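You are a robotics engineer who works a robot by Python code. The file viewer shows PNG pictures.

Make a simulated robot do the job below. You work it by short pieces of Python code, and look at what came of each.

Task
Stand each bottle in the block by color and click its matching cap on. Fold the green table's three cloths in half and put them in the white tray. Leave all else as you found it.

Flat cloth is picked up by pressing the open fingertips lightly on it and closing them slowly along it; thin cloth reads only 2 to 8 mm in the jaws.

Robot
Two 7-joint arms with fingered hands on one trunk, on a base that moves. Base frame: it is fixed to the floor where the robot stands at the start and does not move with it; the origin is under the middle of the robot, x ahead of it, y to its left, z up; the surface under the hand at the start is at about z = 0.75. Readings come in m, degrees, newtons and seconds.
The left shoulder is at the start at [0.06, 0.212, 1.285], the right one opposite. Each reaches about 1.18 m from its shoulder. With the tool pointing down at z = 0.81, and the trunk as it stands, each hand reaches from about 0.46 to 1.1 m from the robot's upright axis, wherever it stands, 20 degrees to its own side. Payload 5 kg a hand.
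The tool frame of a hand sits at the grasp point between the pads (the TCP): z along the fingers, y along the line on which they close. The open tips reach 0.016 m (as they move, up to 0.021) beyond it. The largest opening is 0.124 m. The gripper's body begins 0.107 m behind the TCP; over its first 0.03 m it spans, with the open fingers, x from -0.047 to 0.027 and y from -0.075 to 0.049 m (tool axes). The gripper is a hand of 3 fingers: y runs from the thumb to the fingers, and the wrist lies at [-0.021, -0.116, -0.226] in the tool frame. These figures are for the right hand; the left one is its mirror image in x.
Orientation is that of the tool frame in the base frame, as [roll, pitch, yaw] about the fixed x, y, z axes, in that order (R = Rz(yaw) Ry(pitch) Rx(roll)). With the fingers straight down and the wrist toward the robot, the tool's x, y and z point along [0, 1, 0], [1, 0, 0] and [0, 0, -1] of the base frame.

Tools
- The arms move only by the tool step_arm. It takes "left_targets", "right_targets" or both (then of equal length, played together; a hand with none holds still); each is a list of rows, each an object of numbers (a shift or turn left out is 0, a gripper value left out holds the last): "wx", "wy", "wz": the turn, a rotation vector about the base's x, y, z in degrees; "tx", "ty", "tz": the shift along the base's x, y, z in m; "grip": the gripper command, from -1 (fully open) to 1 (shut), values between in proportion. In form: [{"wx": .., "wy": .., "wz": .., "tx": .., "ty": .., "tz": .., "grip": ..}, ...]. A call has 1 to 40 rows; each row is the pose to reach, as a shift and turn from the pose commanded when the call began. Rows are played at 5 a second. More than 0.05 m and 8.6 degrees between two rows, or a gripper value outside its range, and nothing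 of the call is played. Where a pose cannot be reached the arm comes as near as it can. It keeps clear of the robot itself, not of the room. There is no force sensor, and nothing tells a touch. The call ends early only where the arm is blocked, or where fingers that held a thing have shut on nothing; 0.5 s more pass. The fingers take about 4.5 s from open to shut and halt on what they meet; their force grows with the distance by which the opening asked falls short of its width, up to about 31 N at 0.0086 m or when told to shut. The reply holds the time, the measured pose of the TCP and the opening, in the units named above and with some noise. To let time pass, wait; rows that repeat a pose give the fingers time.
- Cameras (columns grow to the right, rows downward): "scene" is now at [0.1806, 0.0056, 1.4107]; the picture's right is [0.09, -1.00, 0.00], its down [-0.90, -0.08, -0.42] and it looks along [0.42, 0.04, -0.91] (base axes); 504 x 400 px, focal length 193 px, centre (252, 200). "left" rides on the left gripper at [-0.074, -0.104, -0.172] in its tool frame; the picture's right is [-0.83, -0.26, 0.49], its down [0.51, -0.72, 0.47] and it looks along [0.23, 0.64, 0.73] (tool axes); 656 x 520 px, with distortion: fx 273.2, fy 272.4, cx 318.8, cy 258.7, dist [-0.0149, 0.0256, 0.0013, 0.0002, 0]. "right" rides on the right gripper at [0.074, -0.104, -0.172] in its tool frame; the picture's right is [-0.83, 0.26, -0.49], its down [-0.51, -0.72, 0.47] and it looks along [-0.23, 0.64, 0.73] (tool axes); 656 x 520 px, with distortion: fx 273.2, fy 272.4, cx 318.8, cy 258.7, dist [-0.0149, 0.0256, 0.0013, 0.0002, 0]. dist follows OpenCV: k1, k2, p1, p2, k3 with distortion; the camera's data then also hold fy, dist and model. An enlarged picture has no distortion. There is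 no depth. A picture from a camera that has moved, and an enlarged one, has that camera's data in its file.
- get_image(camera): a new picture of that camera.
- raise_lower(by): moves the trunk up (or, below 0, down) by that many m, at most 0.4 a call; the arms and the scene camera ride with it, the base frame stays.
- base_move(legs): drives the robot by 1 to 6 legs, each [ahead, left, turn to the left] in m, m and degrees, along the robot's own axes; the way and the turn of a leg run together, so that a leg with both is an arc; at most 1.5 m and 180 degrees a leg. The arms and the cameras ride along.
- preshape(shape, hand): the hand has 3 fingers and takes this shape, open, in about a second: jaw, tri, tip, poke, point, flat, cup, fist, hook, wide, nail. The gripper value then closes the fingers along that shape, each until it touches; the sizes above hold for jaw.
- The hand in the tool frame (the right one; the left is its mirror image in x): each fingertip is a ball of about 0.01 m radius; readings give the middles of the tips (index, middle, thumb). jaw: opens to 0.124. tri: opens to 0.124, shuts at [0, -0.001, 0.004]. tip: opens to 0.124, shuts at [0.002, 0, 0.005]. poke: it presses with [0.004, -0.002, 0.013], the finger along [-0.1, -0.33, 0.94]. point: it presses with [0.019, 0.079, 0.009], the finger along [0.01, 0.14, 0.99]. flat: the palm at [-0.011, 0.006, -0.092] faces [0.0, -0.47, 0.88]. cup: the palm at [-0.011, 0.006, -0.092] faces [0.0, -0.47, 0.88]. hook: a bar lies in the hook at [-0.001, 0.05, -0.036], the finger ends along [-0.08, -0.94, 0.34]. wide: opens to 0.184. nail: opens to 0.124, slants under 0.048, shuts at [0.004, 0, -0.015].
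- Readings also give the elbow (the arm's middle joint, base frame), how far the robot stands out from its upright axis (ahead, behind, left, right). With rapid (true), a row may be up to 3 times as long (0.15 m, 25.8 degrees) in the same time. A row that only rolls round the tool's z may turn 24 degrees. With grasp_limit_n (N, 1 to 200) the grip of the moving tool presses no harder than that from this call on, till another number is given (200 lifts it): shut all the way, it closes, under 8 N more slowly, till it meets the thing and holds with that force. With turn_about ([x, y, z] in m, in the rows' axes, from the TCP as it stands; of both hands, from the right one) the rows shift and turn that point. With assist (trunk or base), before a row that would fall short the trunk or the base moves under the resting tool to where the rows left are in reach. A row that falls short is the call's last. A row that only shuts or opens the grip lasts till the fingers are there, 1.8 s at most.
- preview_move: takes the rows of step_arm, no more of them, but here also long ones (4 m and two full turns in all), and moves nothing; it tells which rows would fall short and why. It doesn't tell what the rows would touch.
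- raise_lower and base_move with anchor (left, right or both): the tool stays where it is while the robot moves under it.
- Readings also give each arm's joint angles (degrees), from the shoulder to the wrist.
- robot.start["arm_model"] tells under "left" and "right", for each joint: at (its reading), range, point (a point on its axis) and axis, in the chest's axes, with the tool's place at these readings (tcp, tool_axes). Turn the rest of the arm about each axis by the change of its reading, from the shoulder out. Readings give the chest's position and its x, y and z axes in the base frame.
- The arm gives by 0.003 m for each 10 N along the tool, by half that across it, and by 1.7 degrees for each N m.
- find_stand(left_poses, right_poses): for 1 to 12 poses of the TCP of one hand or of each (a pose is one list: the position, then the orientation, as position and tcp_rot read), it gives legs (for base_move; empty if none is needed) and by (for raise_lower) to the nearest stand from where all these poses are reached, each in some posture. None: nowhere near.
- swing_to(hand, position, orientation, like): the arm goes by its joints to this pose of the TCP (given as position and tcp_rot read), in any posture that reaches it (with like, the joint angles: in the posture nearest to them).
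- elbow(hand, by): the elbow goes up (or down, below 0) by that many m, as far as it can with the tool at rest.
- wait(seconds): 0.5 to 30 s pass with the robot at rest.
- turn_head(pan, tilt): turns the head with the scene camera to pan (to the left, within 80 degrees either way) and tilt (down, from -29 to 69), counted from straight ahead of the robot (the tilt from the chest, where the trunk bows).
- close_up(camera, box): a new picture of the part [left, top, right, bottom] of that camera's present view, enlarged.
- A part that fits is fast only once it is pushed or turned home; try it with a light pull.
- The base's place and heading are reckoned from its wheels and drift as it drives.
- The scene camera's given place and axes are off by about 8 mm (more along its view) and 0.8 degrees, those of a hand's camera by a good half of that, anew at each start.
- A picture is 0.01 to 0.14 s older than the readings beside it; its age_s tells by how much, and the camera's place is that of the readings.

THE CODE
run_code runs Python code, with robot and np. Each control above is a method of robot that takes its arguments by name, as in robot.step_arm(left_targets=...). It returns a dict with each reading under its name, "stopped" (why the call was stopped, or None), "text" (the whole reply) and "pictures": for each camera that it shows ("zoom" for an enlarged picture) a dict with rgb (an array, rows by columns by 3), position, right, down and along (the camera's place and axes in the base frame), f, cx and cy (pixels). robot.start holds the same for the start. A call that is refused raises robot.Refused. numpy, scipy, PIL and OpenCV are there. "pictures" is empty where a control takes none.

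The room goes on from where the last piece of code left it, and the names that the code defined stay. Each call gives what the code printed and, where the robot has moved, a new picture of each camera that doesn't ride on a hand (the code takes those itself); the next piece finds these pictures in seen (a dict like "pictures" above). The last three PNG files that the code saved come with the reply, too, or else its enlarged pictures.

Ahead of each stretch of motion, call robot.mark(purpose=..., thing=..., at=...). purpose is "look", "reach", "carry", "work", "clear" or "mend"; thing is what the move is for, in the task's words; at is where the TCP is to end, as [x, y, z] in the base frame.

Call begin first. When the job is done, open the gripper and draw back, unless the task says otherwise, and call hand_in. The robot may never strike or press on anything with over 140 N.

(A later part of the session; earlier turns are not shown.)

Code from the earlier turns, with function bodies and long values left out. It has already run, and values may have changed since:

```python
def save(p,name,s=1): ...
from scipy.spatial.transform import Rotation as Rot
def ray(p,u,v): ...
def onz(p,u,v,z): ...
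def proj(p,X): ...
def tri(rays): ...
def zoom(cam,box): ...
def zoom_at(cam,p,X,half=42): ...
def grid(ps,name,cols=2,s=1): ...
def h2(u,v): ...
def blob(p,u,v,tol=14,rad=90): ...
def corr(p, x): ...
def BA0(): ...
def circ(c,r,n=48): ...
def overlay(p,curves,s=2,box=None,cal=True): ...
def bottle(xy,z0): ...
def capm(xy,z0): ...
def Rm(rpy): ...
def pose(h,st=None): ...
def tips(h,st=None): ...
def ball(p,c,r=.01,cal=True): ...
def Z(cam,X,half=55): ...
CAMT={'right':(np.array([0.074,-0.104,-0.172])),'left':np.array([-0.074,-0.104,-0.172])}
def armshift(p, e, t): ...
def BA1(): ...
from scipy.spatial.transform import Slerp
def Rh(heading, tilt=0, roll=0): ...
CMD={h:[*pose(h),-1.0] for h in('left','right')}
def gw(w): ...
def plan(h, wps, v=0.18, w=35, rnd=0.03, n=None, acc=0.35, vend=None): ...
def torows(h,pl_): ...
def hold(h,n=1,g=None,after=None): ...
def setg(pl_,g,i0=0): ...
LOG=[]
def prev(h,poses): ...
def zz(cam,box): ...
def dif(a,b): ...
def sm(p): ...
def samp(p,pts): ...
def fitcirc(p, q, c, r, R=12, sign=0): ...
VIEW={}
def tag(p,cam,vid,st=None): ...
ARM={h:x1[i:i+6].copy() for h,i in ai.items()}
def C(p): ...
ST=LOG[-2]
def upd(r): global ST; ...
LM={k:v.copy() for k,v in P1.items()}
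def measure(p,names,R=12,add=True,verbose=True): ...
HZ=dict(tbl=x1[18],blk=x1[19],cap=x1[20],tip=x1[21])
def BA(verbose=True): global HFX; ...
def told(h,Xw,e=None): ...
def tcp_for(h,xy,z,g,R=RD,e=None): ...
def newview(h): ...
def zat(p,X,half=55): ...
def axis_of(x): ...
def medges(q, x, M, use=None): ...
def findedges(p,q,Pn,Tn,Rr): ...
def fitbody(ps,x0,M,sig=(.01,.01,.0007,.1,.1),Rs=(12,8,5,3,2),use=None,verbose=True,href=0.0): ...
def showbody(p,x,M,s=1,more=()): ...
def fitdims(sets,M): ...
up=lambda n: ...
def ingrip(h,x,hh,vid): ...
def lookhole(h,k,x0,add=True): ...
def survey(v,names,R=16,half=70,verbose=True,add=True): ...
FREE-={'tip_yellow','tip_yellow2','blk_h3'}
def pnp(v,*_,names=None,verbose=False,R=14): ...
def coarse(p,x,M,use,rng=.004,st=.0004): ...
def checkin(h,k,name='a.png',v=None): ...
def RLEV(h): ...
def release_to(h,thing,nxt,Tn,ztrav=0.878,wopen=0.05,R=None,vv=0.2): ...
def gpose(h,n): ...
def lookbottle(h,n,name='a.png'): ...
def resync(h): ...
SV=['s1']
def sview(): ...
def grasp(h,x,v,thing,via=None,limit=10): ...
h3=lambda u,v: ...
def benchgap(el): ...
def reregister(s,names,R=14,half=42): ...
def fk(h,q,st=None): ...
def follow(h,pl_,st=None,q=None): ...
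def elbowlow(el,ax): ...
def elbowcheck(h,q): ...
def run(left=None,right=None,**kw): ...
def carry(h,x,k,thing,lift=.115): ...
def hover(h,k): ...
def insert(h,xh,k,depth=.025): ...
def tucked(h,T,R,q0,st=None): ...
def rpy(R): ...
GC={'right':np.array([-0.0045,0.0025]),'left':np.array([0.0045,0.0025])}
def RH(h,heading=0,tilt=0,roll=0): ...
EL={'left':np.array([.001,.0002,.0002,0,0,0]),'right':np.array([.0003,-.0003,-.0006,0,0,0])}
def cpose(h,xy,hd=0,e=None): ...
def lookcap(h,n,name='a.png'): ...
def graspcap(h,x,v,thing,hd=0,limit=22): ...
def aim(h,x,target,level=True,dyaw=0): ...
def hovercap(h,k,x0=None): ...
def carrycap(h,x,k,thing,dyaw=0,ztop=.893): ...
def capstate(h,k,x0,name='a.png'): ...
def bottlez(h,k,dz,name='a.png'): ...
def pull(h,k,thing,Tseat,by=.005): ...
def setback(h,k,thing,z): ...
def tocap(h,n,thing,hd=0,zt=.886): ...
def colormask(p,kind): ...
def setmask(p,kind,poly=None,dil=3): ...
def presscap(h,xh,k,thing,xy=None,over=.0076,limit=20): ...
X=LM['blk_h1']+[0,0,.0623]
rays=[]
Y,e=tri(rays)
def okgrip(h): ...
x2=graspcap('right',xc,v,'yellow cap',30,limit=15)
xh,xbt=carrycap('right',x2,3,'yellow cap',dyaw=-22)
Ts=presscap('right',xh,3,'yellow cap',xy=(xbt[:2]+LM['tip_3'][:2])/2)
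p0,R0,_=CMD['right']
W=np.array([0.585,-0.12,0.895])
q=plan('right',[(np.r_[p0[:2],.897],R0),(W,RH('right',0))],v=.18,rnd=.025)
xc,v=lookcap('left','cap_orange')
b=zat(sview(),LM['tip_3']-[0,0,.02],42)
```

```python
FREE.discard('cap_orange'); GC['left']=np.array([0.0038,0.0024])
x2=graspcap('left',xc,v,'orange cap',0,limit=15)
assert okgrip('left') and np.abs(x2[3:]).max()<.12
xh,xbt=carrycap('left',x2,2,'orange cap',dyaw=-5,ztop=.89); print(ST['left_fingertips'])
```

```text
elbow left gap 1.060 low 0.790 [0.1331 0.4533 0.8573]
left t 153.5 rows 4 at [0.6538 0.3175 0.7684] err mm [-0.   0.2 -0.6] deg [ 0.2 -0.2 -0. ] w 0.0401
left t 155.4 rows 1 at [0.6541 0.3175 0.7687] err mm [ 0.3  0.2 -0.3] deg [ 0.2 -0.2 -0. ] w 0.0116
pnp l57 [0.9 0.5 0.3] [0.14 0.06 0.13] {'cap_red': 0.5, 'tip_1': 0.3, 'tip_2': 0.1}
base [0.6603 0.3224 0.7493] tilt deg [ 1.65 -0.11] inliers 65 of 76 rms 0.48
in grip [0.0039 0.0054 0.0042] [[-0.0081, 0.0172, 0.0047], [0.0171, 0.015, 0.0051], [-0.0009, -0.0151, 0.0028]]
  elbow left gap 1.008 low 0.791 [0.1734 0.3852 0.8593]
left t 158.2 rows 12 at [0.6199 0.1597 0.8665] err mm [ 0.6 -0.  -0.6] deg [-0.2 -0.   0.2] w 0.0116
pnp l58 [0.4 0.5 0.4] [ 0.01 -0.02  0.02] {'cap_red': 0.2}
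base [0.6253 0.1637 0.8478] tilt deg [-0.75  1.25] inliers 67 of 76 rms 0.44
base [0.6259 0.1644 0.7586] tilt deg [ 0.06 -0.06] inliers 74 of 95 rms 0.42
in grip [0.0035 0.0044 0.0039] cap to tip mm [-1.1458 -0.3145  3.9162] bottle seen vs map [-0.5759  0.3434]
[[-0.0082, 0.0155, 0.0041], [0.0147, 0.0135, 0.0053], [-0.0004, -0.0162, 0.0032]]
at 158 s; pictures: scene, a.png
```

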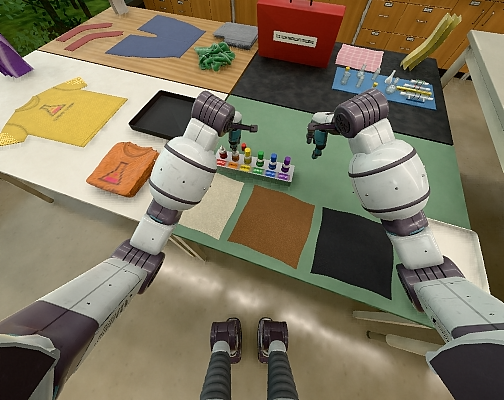

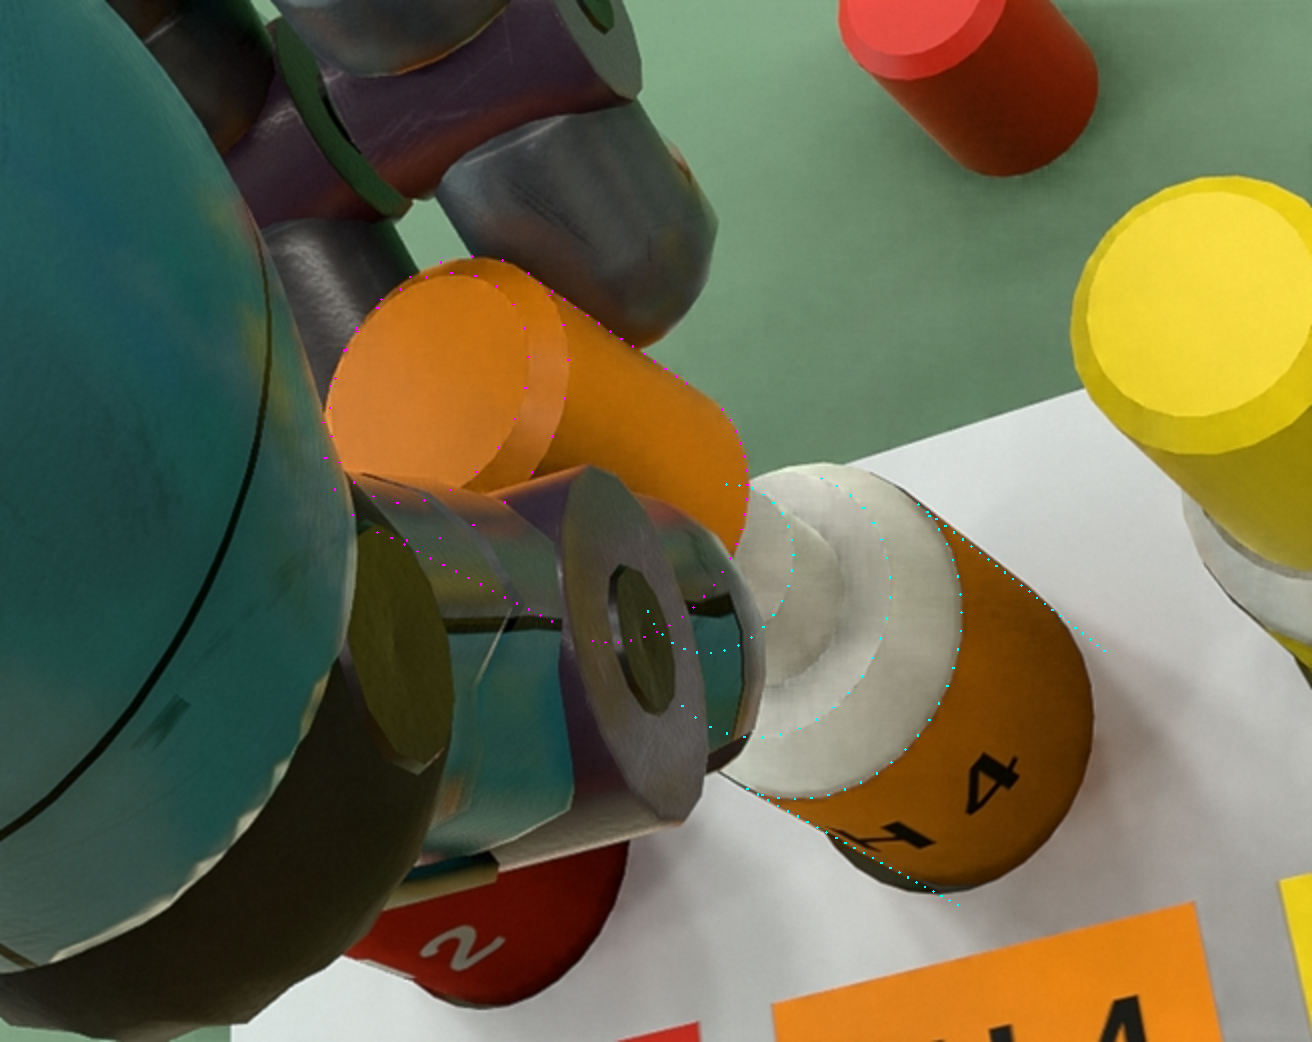

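```python
Ts=presscap('left',xh,2,'orange cap',xy=xbt[:2])
z=pull('left',2,'orange cap',Ts,by=.0055)
```

```text
elbow left gap 1.031 low 0.795 [0.1716 0.4095 0.8631]
left t 160.2 rows 9 at [0.6208 0.1593 0.8388] err mm [ 0.1 -0.6  7.3] deg [-0.1 -0.4 -0. ] w 0.0136
[[-0.0081, 0.0148, 0.0046], [0.0148, 0.0144, 0.0044], [0.0, -0.0166, 0.0038]]
  elbow left gap 1.030 low 0.796 [0.1762 0.4074 0.8662]
left t 161.3 rows 3 at [0.6214 0.1603 0.844 ] err mm [ 0.7  0.4 -0.6] deg [ 0.  -0.1  0. ] w 0.0122
tip_1 none
pnp l59 [0.4 0.4 0.4] [ 0.01 -0.02  0.02] {'cap_red': 0.2}
bottle raised by mm 6.0
at 161 s; pictures: scene, a.png
```

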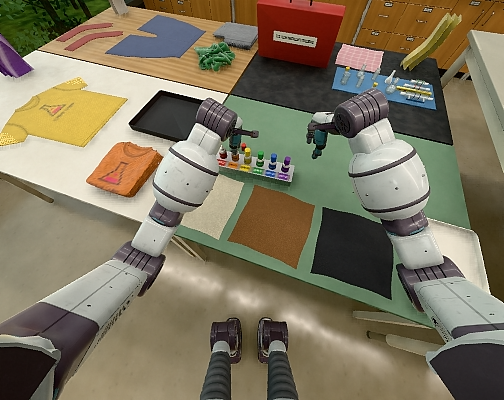

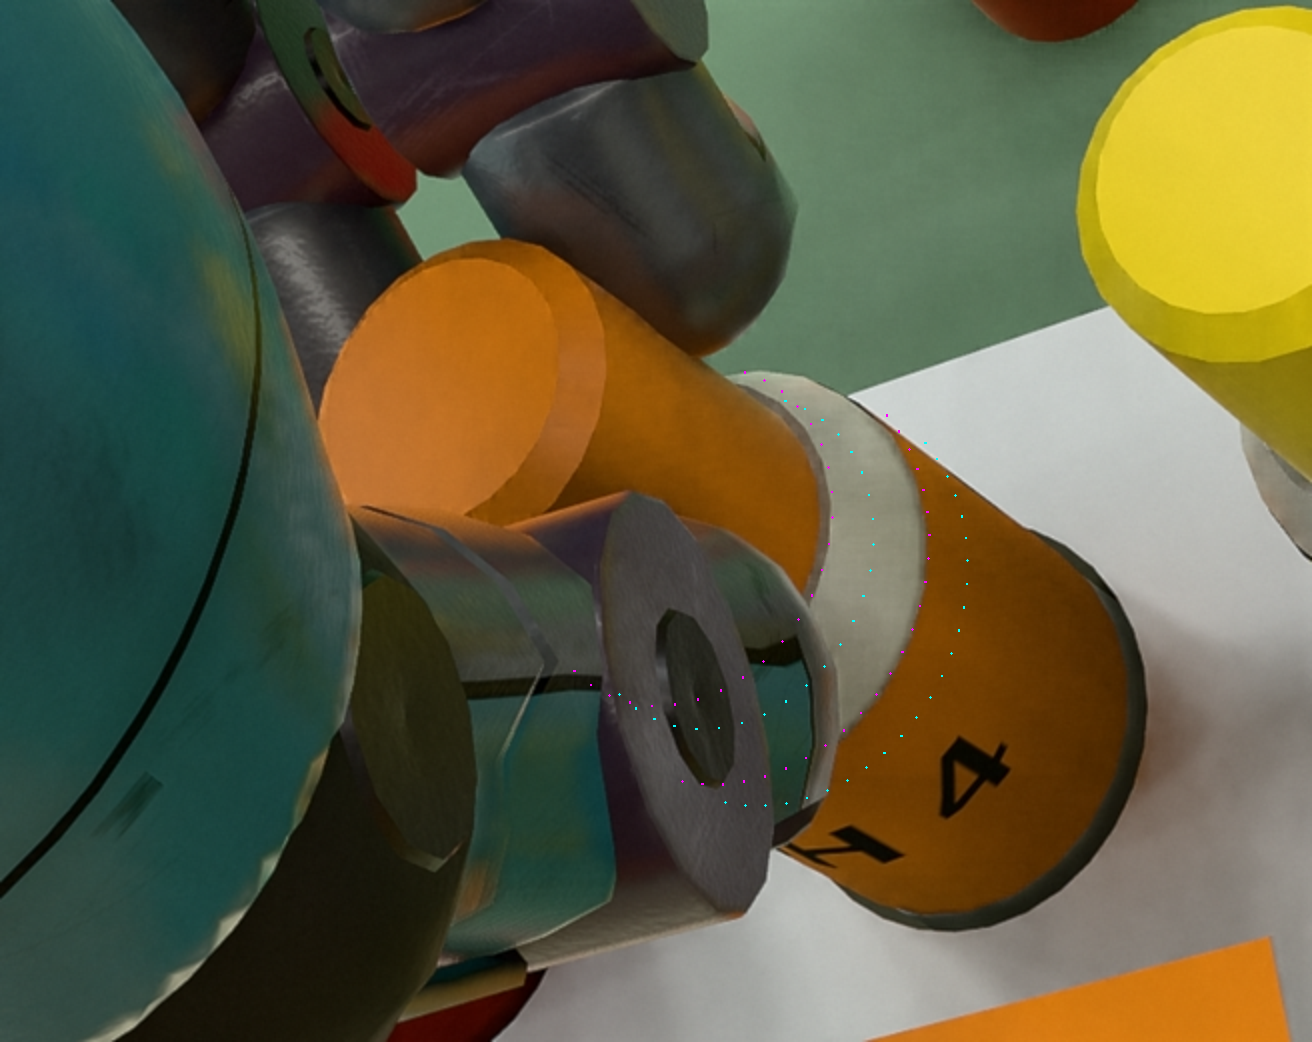

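```python
setback('left',2,'orange cap',.005)
GC['left']=np.array([0.0038,0.0035])
xc,v=tocap('left','cap_red','red cap',hd=15,zt=.884); save(v,'l.png',1)
```

```text
elbow left gap 1.030 low 0.796 [0.1746 0.4076 0.8641]
  elbow left gap 0.972 low 0.798 [0.2238 0.3296 0.8832]
left t 165.6 rows 10 at [0.7041 0.1268 0.7969] err mm [ 0.3  0.1 -0.3] deg [ 0.1 -0.2 -0.1] w 0.0391
pnp l60 [ 2. -0.  0.] [ 0.    0.01 -0.02] {'tip_1': 0.1}
base [0.7076 0.132  0.7487] tilt deg [-0.03  0.13] inliers 80 of 84 rms 0.3
vs map mm [-0.2946 -0.1344]
at 166 s; pictures: scene, a.png, l.png
```

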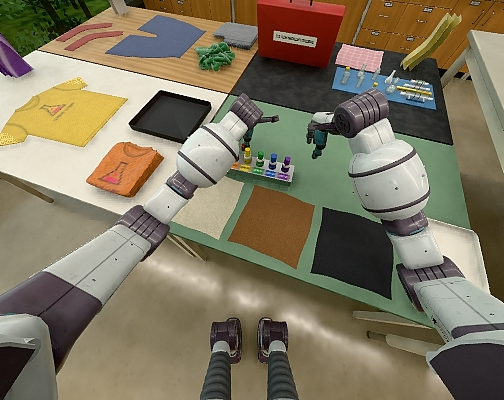

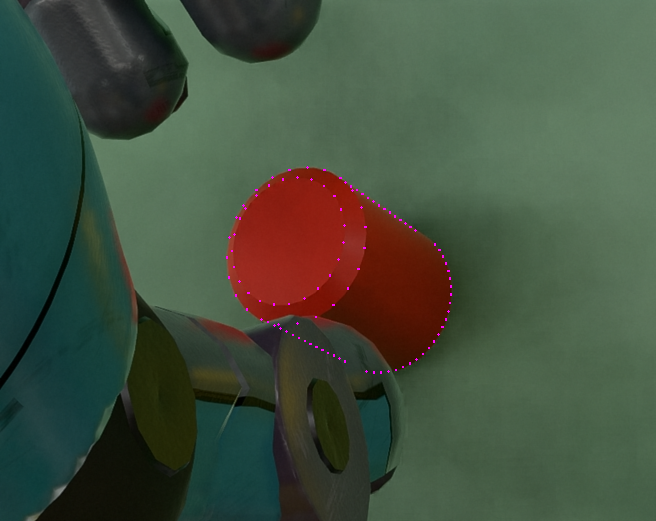

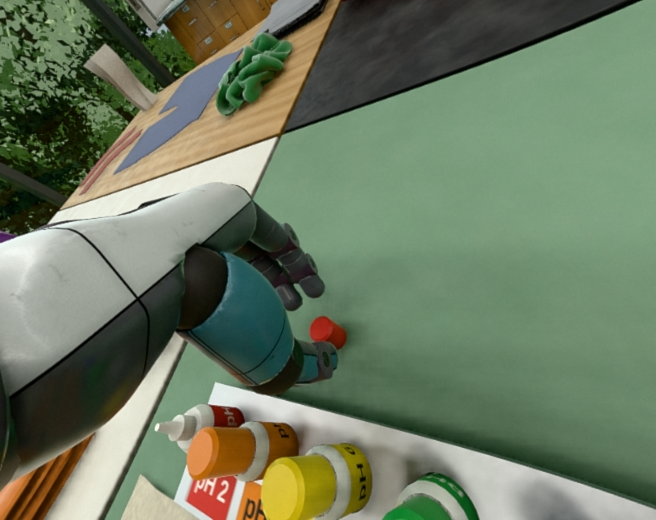

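```python
FREE.discard('cap_red'); ARM['left'][:3]+=[.0009,.0003,.0003]; VIEW[v['vid']]['e'][:3]-=[.0009,.0003,.0003]; EL['left'][:]=0
x2=graspcap('left',xc,v,'red cap',15,limit=15)
assert okgrip('left') and np.abs(x2[3:]).max()<.12
xh,xbt=carrycap('left',x2,1,'red cap',dyaw=-17,ztop=.892); print(ST['left_fingertips'])
```

```text
elbow left gap 1.041 low 0.834 [0.2495 0.393  0.9083]
left t 166.6 rows 3 at [0.7029 0.1266 0.7686] err mm [ 0.4 -0.2 -0.8] deg [ 0.1 -0.2 -0.1] w 0.0391
left t 168.5 rows 1 at [0.7027 0.1266 0.7692] err mm [ 0.2 -0.2 -0.2] deg [ 0.  -0.3 -0.1] w 0.0122
pnp l61 [ 1.2 -0.1 -0.2] [-0.    0.02 -0.02] {'tip_1': 0.1}
base [0.7072 0.1324 0.7487] tilt deg [1.61 1.  ] inliers 65 of 80 rms 0.45
in grip [0.0042 0.0037 0.005 ] [[-0.0095, 0.0157, 0.0044], [0.0164, 0.0148, 0.0045], [-0.0004, -0.0169, 0.0032]]
  elbow left gap 1.041 low 0.836 [0.2073 0.5087 0.9193]
left t 171.2 rows 11 at [0.6339 0.2111 0.8681] err mm [-0.   0.2 -0.1] deg [ 0.  -0.1  0.2] w 0.0102
pnp l62 [0. 0. 0.] [0. 0. 0.] {}
base [0.6388 0.2166 0.8483] tilt deg [-1.54  0.4 ] inliers 66 of 74 rms 0.4
base [0.6398 0.2155 0.7586] tilt deg [0.01 0.12] inliers 73 of 88 rms 0.46
in grip [0.0048 0.0026 0.0044] cap to tip mm [-1.626   0.8185  4.4435] bottle seen vs map [-0.6721 -0.2468]
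[[-0.0084, 0.0136, 0.0048], [0.0164, 0.0148, 0.0045], [0.0003, -0.0175, 0.0037]]
at 171 s; pictures: scene, a.png
```

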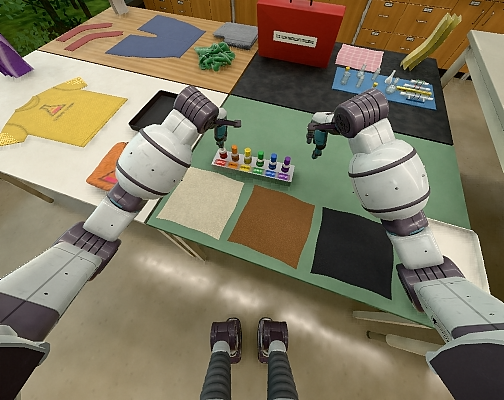

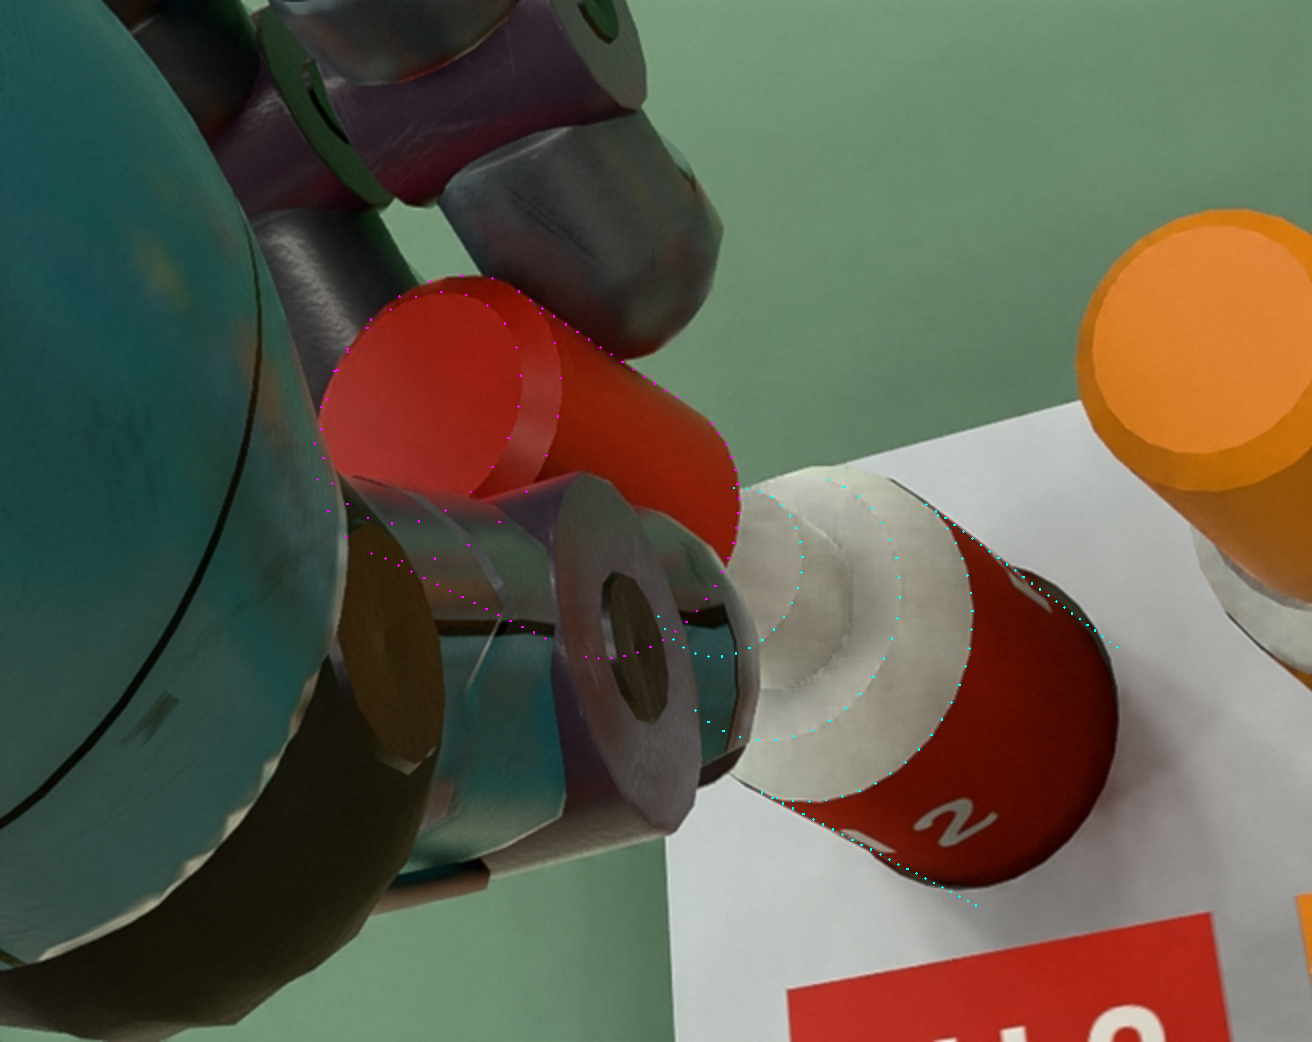

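```python
Ts=presscap('left',xh,1,'red cap',xy=xbt[:2])
z=pull('left',1,'red cap',Ts,by=.0055)
s=sview()
cA=zz('scene',[150,155,255,245]); cB=zz('scene',[215,172,325,272]); cC=zz('scene',[298,198,408,305]); cD=zz('scene',[395,205,504,330])
for q in (cA,cB,cC,cD): tag(q,'scene',SV[0])
grid([cA,cB,cC,cD],'b.png')
```

```text
elbow left gap 1.133 low 0.837 [0.2019 0.5071 0.9146]
left t 173.2 rows 9 at [0.6358 0.2095 0.8391] err mm [ 0.4 -0.4  6.5] deg [ 0.1 -0.4  0. ] w 0.0119
[[-0.007, 0.0129, 0.0037], [0.0163, 0.014, 0.0044], [0.0002, -0.0165, 0.0031]]
  elbow left gap 1.132 low 0.838 [0.2053 0.5057 0.9177]
left t 174.2 rows 3 at [0.6356 0.21   0.8454] err mm [ 0.2  0.1 -0.3] deg [ 0.2 -0.1  0. ] w 0.0119
pnp l63 [0. 0. 0.] [0. 0. 0.] {}
bottle raised by mm 3.5
at 174 s; pictures: scene, a.png, b.png
```

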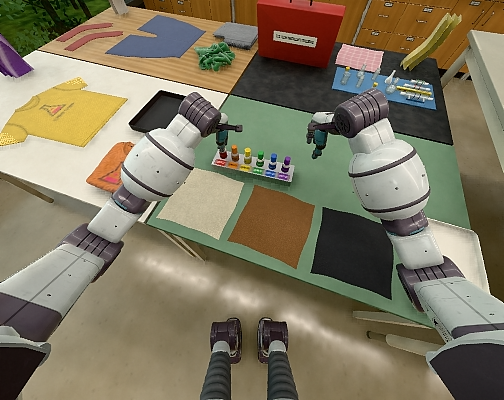

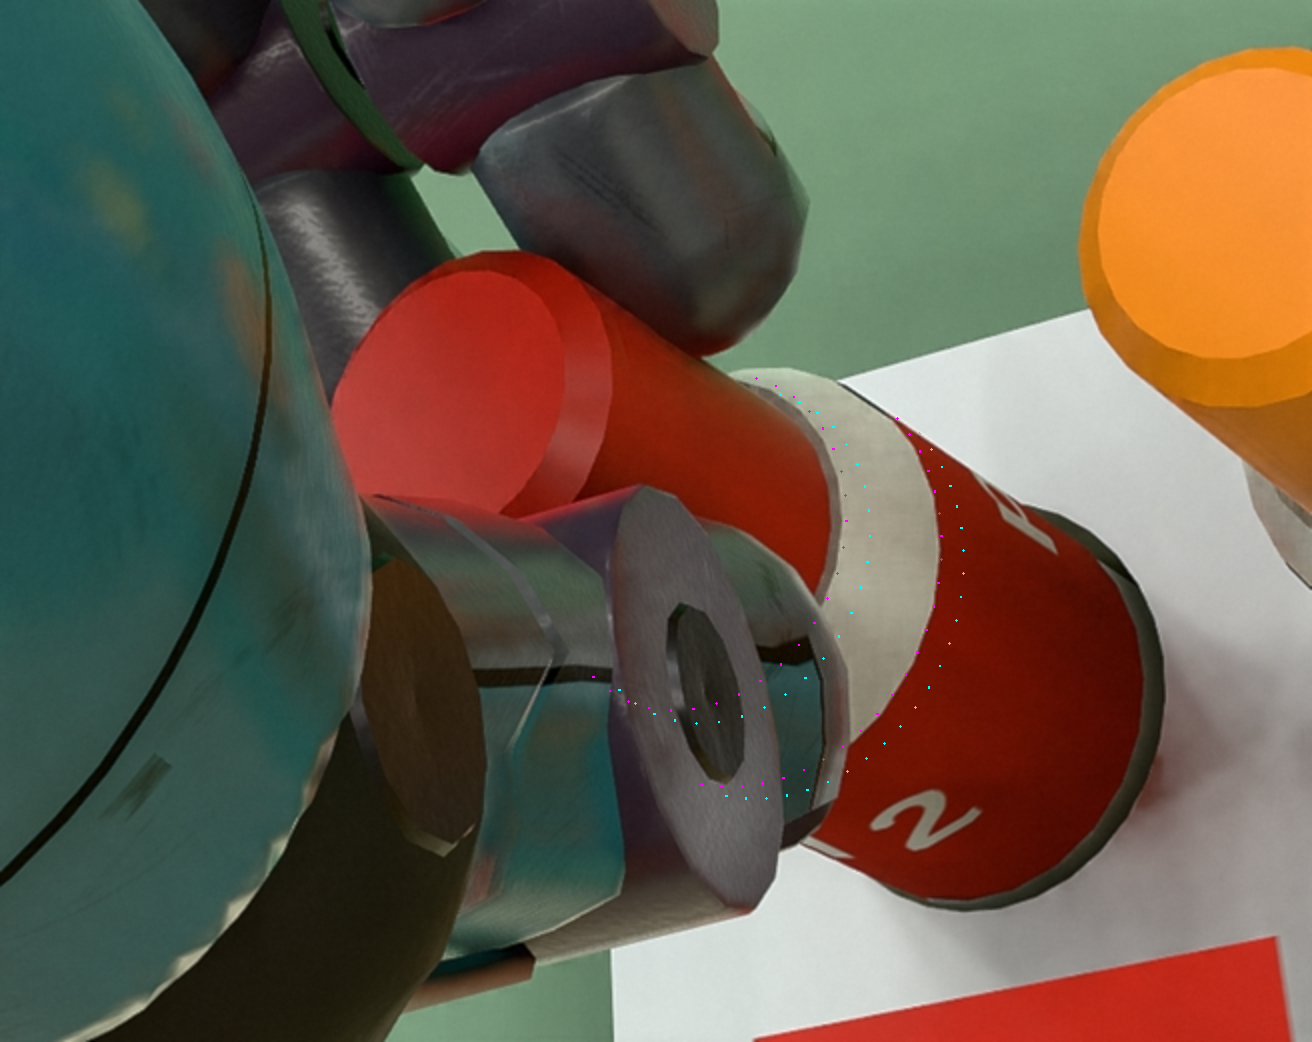

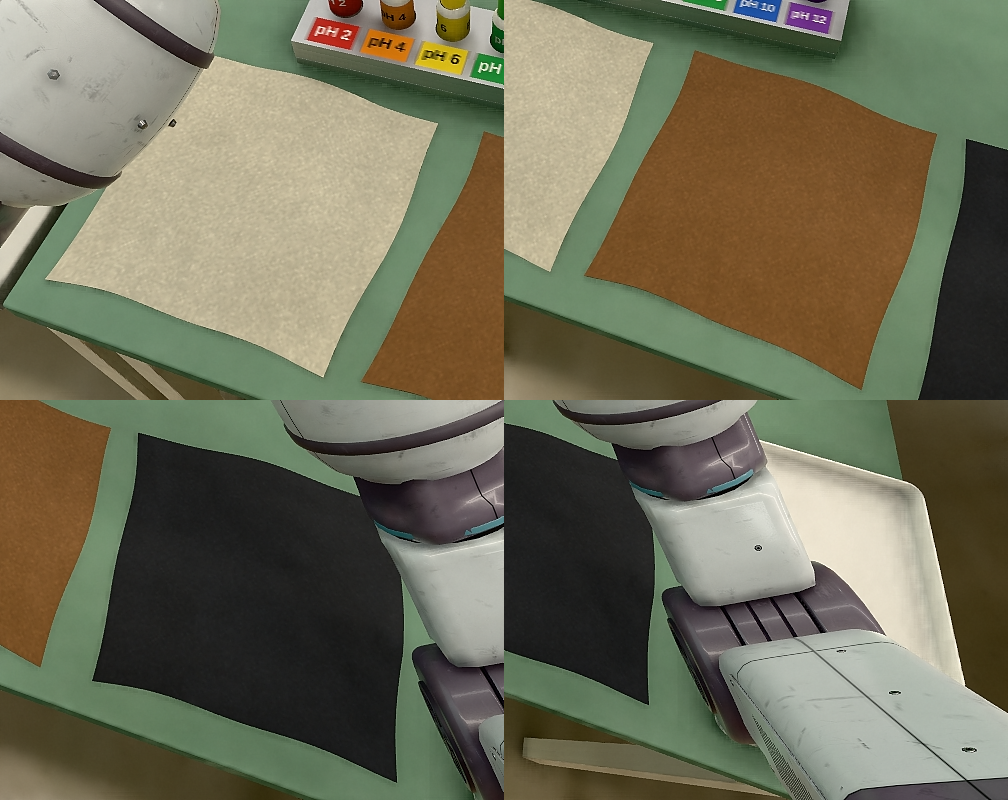

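```python
TH=np.radians(-19.1); EX=np.array([np.cos(TH),np.sin(TH),0]); EY=np.array([-np.sin(TH),np.cos(TH),0])
def toT(p): p=np.array(p); return np.array([p@EX,p@EY,p[2]])
def frT(X,Y,z=0): return X*EX+Y*EY+np.array([0,0,z])
zc=HZ['tbl']+.001
CL={'cream':[LM['tbl_c1'],onz(C(cA),437,123,zc),onz(C(cA),324,378,zc),onz(C(cA),46,279,zc)],
    'brown':[onz(C(cB),694-504,51,zc),onz(C(cB),937-504,134,zc),onz(C(cB),862-504,390,zc),onz(C(cB),585-504,276,zc)],
    'black':[onz(C(cC),138,33,zc),None,onz(C(cC),397,382,zc),onz(C(cC),93,281,zc)]}
for k,c in CL.items(): print(k,[None if p is None else toT(p)[:2] for p in c])
print('table',toT(LM['tbl_fl']),toT(LM['tbl_fr']),toT(onz(C(cA),3,303,HZ['tbl'])),toT(onz(C(cC),0,307,HZ['tbl'])))
for z in (.77,.78): print('tray',z,[toT(onz(C(s),u,w,z))[:2] for u,w in((410,215),(478,231),(493,332),(412,313))])
print('block',[toT(LM[n])[:2] for n in('blk_nl','blk_nr')])
def segd(a,b,c,d):
    t=np.linspace(0,1,15); A=a+np.outer(t,b-a); B=c+np.outer(t,d-c); return np.linalg.norm(A[:,None]-B[None],axis=2).min()
bx=np.array(ST['robot x, y, heading'][:2])
QT={'right':[28.3,29.5,-7.5,128.4,20.8,-90.0,23.5],'left':[42,28,0,107,25,-88,7]}
def study(psi,Xb,dY,z,tilt,toe=10):
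    c,s_=np.cos(np.radians(psi)),np.sin(np.radians(psi)); out={}
    for h,X,sg in(('right',.225,1),('left',.425,-1)):
        dX=X-Xb; p=np.r_[bx+[c*dX+s_*dY,-s_*dX+c*dY],z]; R=Rh(-90-psi+sg*toe,tilt)
        t0,R0,_,_=fk(h,QT[h]); sl=Slerp([0,1],Rot.from_matrix([R0,R]))
        q,el,ax=follow(h,[(t0+(p-t0)*t,sl(t).as_matrix()) for t in np.linspace(0,1,25)],q=QT[h])[-1]
        t,Rt,pts,axs=fk(h,q); e=el[:2]-bx
        out[h]=(q,pts,t+Rt@CAMT[h],p,R)
        print('  ',h,np.round(q),'tcp',np.round(p[:2]-bx,2),'elbow T',np.round([Xb+c*e[0]-s_*e[1],s_*e[0]+c*e[1]],2),'low %.3f'%elbowlow(el,ax),'wrist z %.2f'%pts[5][2],'miss %.3f'%np.linalg.norm(t-p))
    L,R_=out['left'],out['right']
    print('   forearm gap %.3f cams %.3f rcam-lforearm %.3f lcam-rforearm %.3f'%(segd(L[1][3],L[1][6],R_[1][3],R_[1][6]),np.linalg.norm(L[2]-R_[2]),segd(R_[2],R_[2],L[1][3],L[1][6]),segd(L[2],L[2],R_[1][3],R_[1][6])))
    return out
for psi,Xb,dY in((-45,-.17,-.5),(-55,-.13,-.55),(-35,-.2,-.42)):
    print(psi,Xb,dY); study(psi,Xb,dY,.765,0); study(psi,Xb,dY-.1,.91,10); study(psi,Xb,dY+.03,.78,20)
```

```text
cream [array([0.458 , 0.5428]), array([0.4566, 0.2937]), array([0.2038, 0.2955]), array([0.2056, 0.5455])]
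brown [array([0.4611, 0.2507]), array([0.4485, 0.0013]), array([0.1964, 0.0179]), array([0.2104, 0.2662])]
black [array([ 0.452 , -0.0259]), None, array([ 0.2039, -0.2763]), array([ 0.2001, -0.0272])]
table [0.9719 0.5639 0.7487] [ 0.9677 -0.553   0.7487] [0.176  0.5675 0.7487] [0.1539 0.0435 0.7487]
tray 0.77 [array([ 0.5113, -0.3276]), array([ 0.5244, -0.5511]), array([ 0.208, -0.53 ]), array([ 0.1836, -0.3188])]
tray 0.78 [array([ 0.5041, -0.3205]), array([ 0.517 , -0.5404]), array([ 0.2055, -0.5196]), array([ 0.1816, -0.3118])]
block [array([0.478 , 0.4436]), array([0.4999, 0.1138])]
-45 -0.17 -0.5
   right [ 33.   4. -28. 111. -24. -99.  56.] tcp [ 0.63 -0.07] elbow T [-0.21 -0.29] low 0.762 wrist z 0.99 miss 0.000
   left [ 52.  15. -23.  85.  45. -75. -33.] tcp [0.77 0.07] elbow T [0.28 0.  ] low 0.825 wrist z 0.99 miss 0.000
   forearm gap 0.250 cams 0.090 rcam-lforearm 0.152 lcam-rforearm 0.185
   right [  45.   10.  -26.  116.  -23. -105.   49.] tcp [ 0.7  -0.14] elbow T [-0.18 -0.39] low 0.791 wrist z 1.11 miss 0.000
   left [ 63.  10. -22.  83.  48. -76. -30.] tcp [ 0.84 -0.  ] elbow T [ 0.3  -0.08] low 0.875 wrist z 1.11 miss 0.000
   forearm gap 0.263 cams 0.100 rcam-lforearm 0.165 lcam-rforearm 0.194
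   right [ 26.   3. -36. 113. -49. -89.  61.] tcp [ 0.61 -0.05] elbow T [-0.24 -0.23] low 0.755 wrist z 0.95 miss 0.000
   left [ 42.  19. -15.  92.  61. -61. -44.] tcp [0.75 0.09] elbow T [0.25 0.08] low 0.796 wrist z 0.95 miss 0.000
   forearm gap 0.258 cams 0.109 rcam-lforearm 0.162 lcam-rforearm 0.203
-55 -0.13 -0.55
   right [ 36.   3. -31. 107. -21. -95.  51.] tcp [ 0.65 -0.02] elbow T [-0.2  -0.29] low 0.767 wrist z 0.99 miss 0.000
   left [ 49.  19. -19.  89.  42. -74. -27.] tcp [0.77 0.14] elbow T [ 0.33 -0.03] low 0.817 wrist z 0.99 miss 0.000
   forearm gap 0.259 cams 0.090 rcam-lforearm 0.162 lcam-rforearm 0.185
   right [ 48.   7. -29. 111. -19. -99.  46.] tcp [ 0.74 -0.08] elbow T [-0.17 -0.39] low 0.801 wrist z 1.11 miss 0.000
   left [ 60.  14. -17.  87.  45. -75. -24.] tcp [0.85 0.08] elbow T [ 0.34 -0.12] low 0.864 wrist z 1.11 miss 0.000
   forearm gap 0.271 cams 0.100 rcam-lforearm 0.174 lcam-rforearm 0.194
   right [ 27.   2. -37. 112. -45. -83.  56.] tcp [ 0.63 -0.01] elbow T [-0.23 -0.22] low 0.756 wrist z 0.95 miss 0.000
   left [ 37.  22. -11.  97.  57. -58. -37.] tcp [0.74 0.16] elbow T [0.3  0.06] low 0.791 wrist z 0.95 miss 0.000
   forearm gap 0.272 cams 0.109 rcam-lforearm 0.175 lcam-rforearm 0.203
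-35 -0.2 -0.42
   right [  28.    4.  -27.  116.  -30. -104.   61.] tcp [ 0.59 -0.1 ] elbow T [-0.22 -0.27] low 0.757 wrist z 0.99 miss 0.000
   left [ 54.  13. -27.  85.  48. -77. -38.] tcp [0.75 0.01] elbow T [0.24 0.06] low 0.826 wrist z 0.99 miss 0.000
   forearm gap 0.239 cams 0.090 rcam-lforearm 0.142 lcam-rforearm 0.185
   right [  40.   11.  -25.  122.  -29. -112.   53.] tcp [ 0.65 -0.18] elbow T [-0.18 -0.37] low 0.779 wrist z 1.11 miss 0.000
   left [ 63.   7. -25.  83.  51. -78. -34.] tcp [ 0.81 -0.07] elbow T [ 0.27 -0.02] low 0.874 wrist z 1.11 miss 0.000
   forearm gap 0.254 cams 0.100 rcam-lforearm 0.157 lcam-rforearm 0.194
   right [ 23.   2. -36. 115. -55. -97.  66.] tcp [ 0.57 -0.08] elbow T [-0.25 -0.22] low 0.756 wrist z 0.95 miss 0.000
   left [ 44.  17. -18.  90.  65. -66. -50.] tcp [0.74 0.04] elbow T [0.21 0.13] low 0.799 wrist z 0.95 miss 0.000
   forearm gap 0.241 cams 0.109 rcam-lforearm 0.146 lcam-rforearm 0.203
at 174 s; pictures: none, as the robot has not moved
```

```python
setback('left',1,'red cap',.005)
p0,R0,_=CMD['left']; robot.mark(purpose='clear',thing='red cap',at=[p0[0],p0[1],.905])
q=plan('left',[np.r_[p0[:2],.905]],v=.15); setg(q,gw(.06),2)
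run(left=q,right=setg(hold('right',len(q)),gw(.06)))
b=zat(sview(),(LM['tip_3']+LM['tip_4'])/2-[0,0,.02],48); save(b,'b.png',2)
def leg_to(Xb,Yb,psi):
    x,y,hd=ST['robot x, y, heading']; t=frT(Xb,Yb)[:2]-[x,y]; a=np.radians(hd)
    d=np.array([np.cos(a)*t[0]+np.sin(a)*t[1],-np.sin(a)*t[0]+np.cos(a)*t[1]]); th=np.radians(psi)+TH-a
    V=np.eye(2) if abs(th)<1e-4 else np.array([[np.sin(th),-(1-np.cos(th))],[1-np.cos(th),np.sin(th)]])/th
    u=np.linalg.solve(V,d); return [float(u[0]),float(u[1]),float(np.degrees(th))]
lg=leg_to(-.16,.40,-50); print(lg)
robot.mark(purpose='reach',thing='black cloth',at=frT(.325,-.15,.765).tolist())
r=robot.base_move(legs=[lg]); upd(r); print(r['text']); resync('left'); resync('right')
x,y,hd=ST['robot x, y, heading']; print(toT([x,y,0]),hd-np.degrees(TH))
SV[0]='s4'; s=sview(); save(s,'s.png',3)
```

```text
elbow left gap 1.132 low 0.838 [0.2039 0.5057 0.9157]
  elbow left gap 1.133 low 0.840 [0.2296 0.5045 0.9333]
  elbow right gap 0.314 low 0.826 [ 0.1357 -0.3363  0.9019]
left t 177.4 rows 5 at [0.6354 0.2105 0.9042] err mm [-0.   0.6 -0.8] deg [ 0.2 -0.1  0. ] w 0.0592
right t 177.4 rows 5 at [ 0.5848 -0.1204  0.8947] err mm [-0.2 -0.4 -0.3] deg [ 0.  -0.1  0.1] w 0.0578
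[-0.1247476059324145, 0.32983718758778, -69.10000000000001]
t: 180.8
left_position: [0.3399, -0.2221, 0.9049]
left_tcp_rot: [179.4, -1.1, 18.6]
left_grip_width: 0.0592
left_shape: jaw
left_fingertips: [[-0.0089, 0.0403, 0.0051], [0.0165, 0.0392, 0.0039], [0.0005, -0.0404, 0.0042]]
left_joint angles: [56.7, 25.5, -35.5, 110.3, 18.4, -91.4, 37.6]
left_elbow: [0.474, 0.2611, 0.9349]
right_position: [0.0125, -0.2904, 0.8953]
right_tcp_rot: [179.8, -0.2, 20.7]
right_grip_width: 0.0578
right_shape: jaw
right_fingertips: [[0.0079, 0.0391, 0.0048], [-0.0154, 0.0388, 0.0047], [-0.0003, -0.0396, 0.0033]]
right_joint angles: [42.5, 30.2, -17.3, 118.3, 21.9, -90.5, 27.8]
right_elbow: [-0.3489, 0.055, 0.9021]
trunk travel left (down, up): [-0.475, 0.088]
robot x, y, heading: [-0.014, 0.4264, -69.6]
stands out: [0.82, 0.26, 0.49, 0.53]
chest position: [-0.0011, 0.3908, 1.2928]
chest axes: [[0.3249, -0.8622, -0.3887], [0.9357, 0.3527, -0.0002], [0.1373, -0.3637, 0.9213]]
head pan, tilt: [-0.1, 62.0]
cut short: leg 1
[-0.1528  0.3983  0.    ] -50.49999999999999
at 181 s; pictures: scene, b.png, s.png
```

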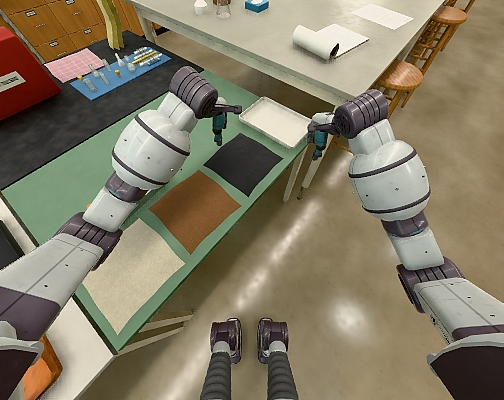

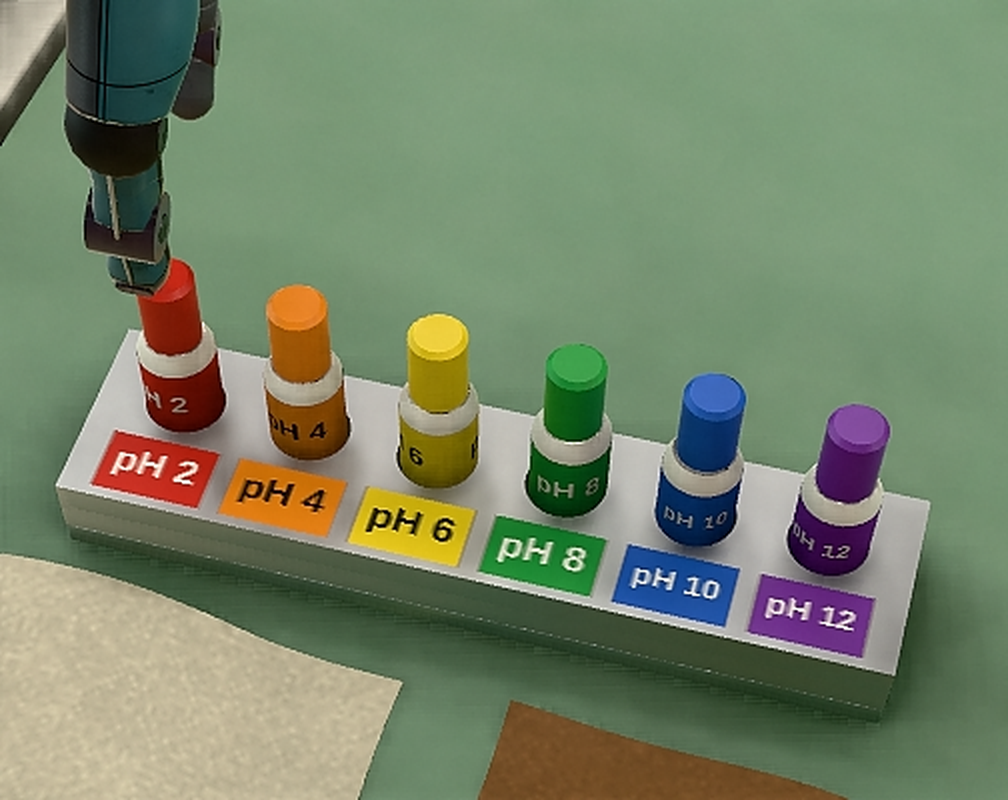

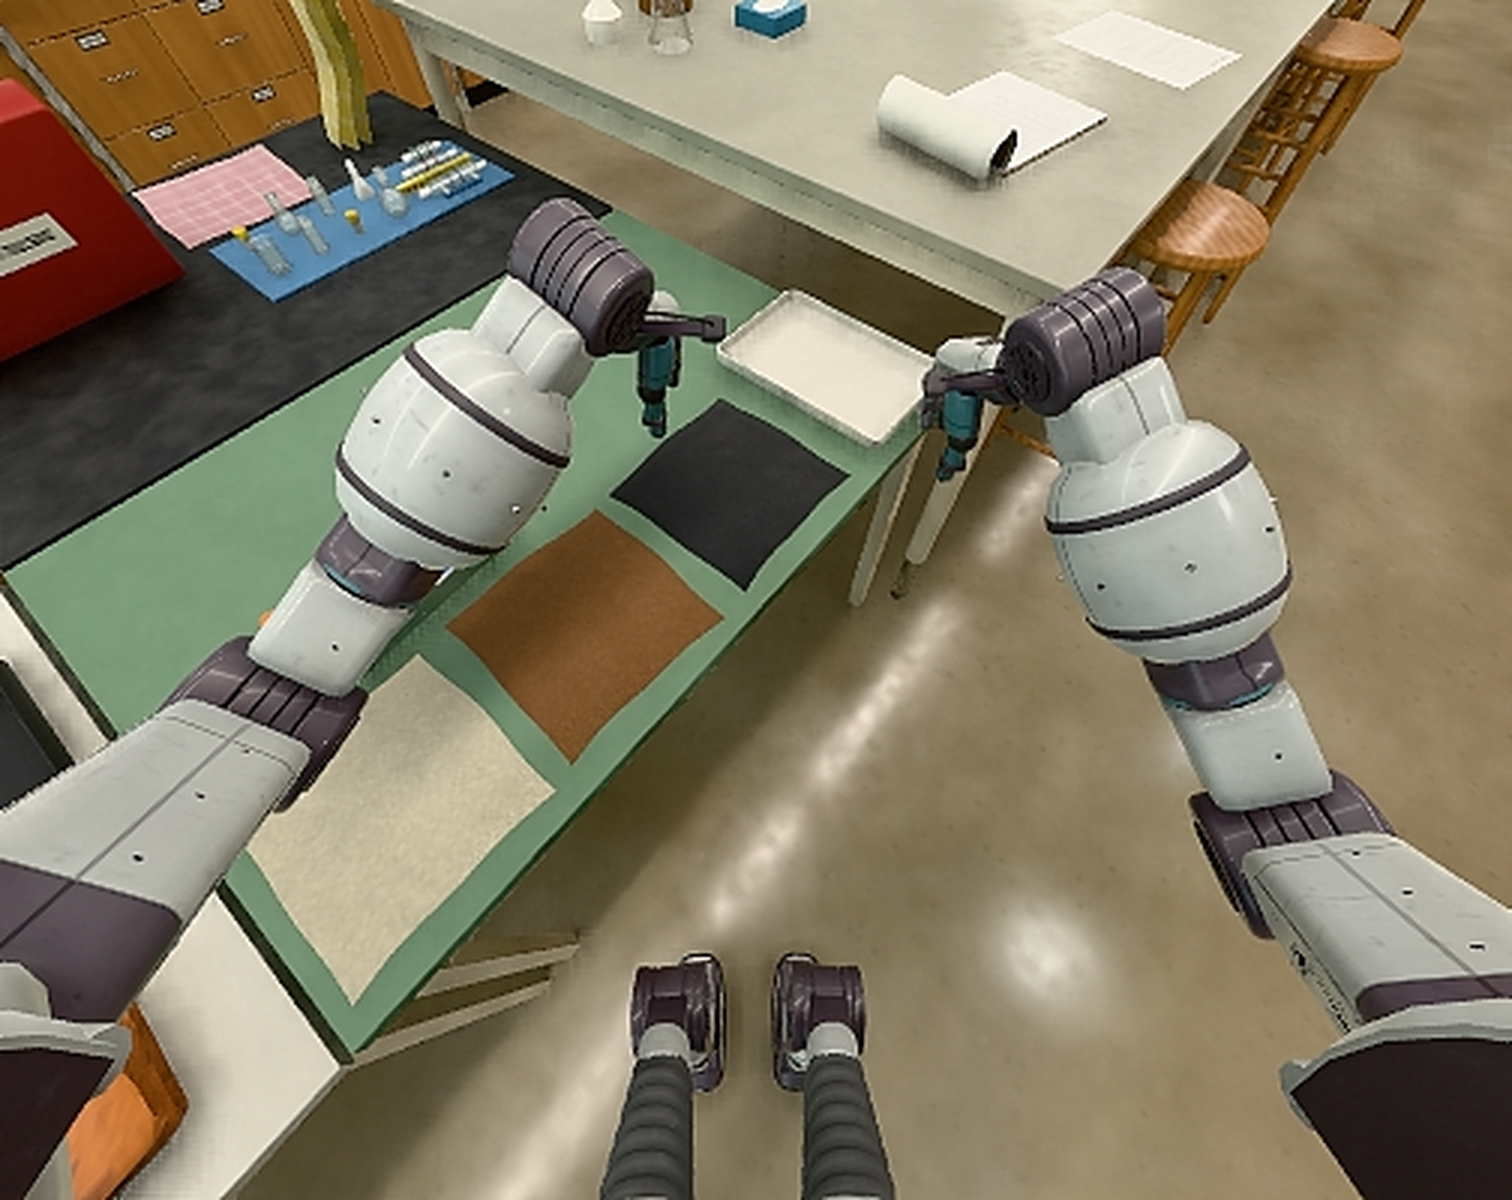

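```python
for l in LOG[-2:]: print(l['left_joint angles'],l['right_joint angles'],l['chest axes'][2])
print(r['stopped'])
tA=tag(zoom('scene',[228,85,322,160]),'scene',SV[0]); tB=tag(zoom('scene',[196,125,292,202]),'scene',SV[0])
save(tA,'a.png',2); save(tB,'b.png',2)
vl=newview('left'); vr=newview('right'); grid([vl,vr],'c.png')
```

```text
[56.6, 25.6, -35.4, 110.4, 18.4, -91.3, 37.6] [42.6, 30.2, -17.3, 118.2, 21.8, -90.6, 27.8] [0.3891, 0.0004, 0.9212]
[56.7, 25.5, -35.5, 110.3, 18.4, -91.4, 37.6] [42.5, 30.2, -17.3, 118.3, 21.9, -90.5, 27.8] [0.1373, -0.3637, 0.9213]
None
at 181 s; pictures: a.png, b.png, c.png
```

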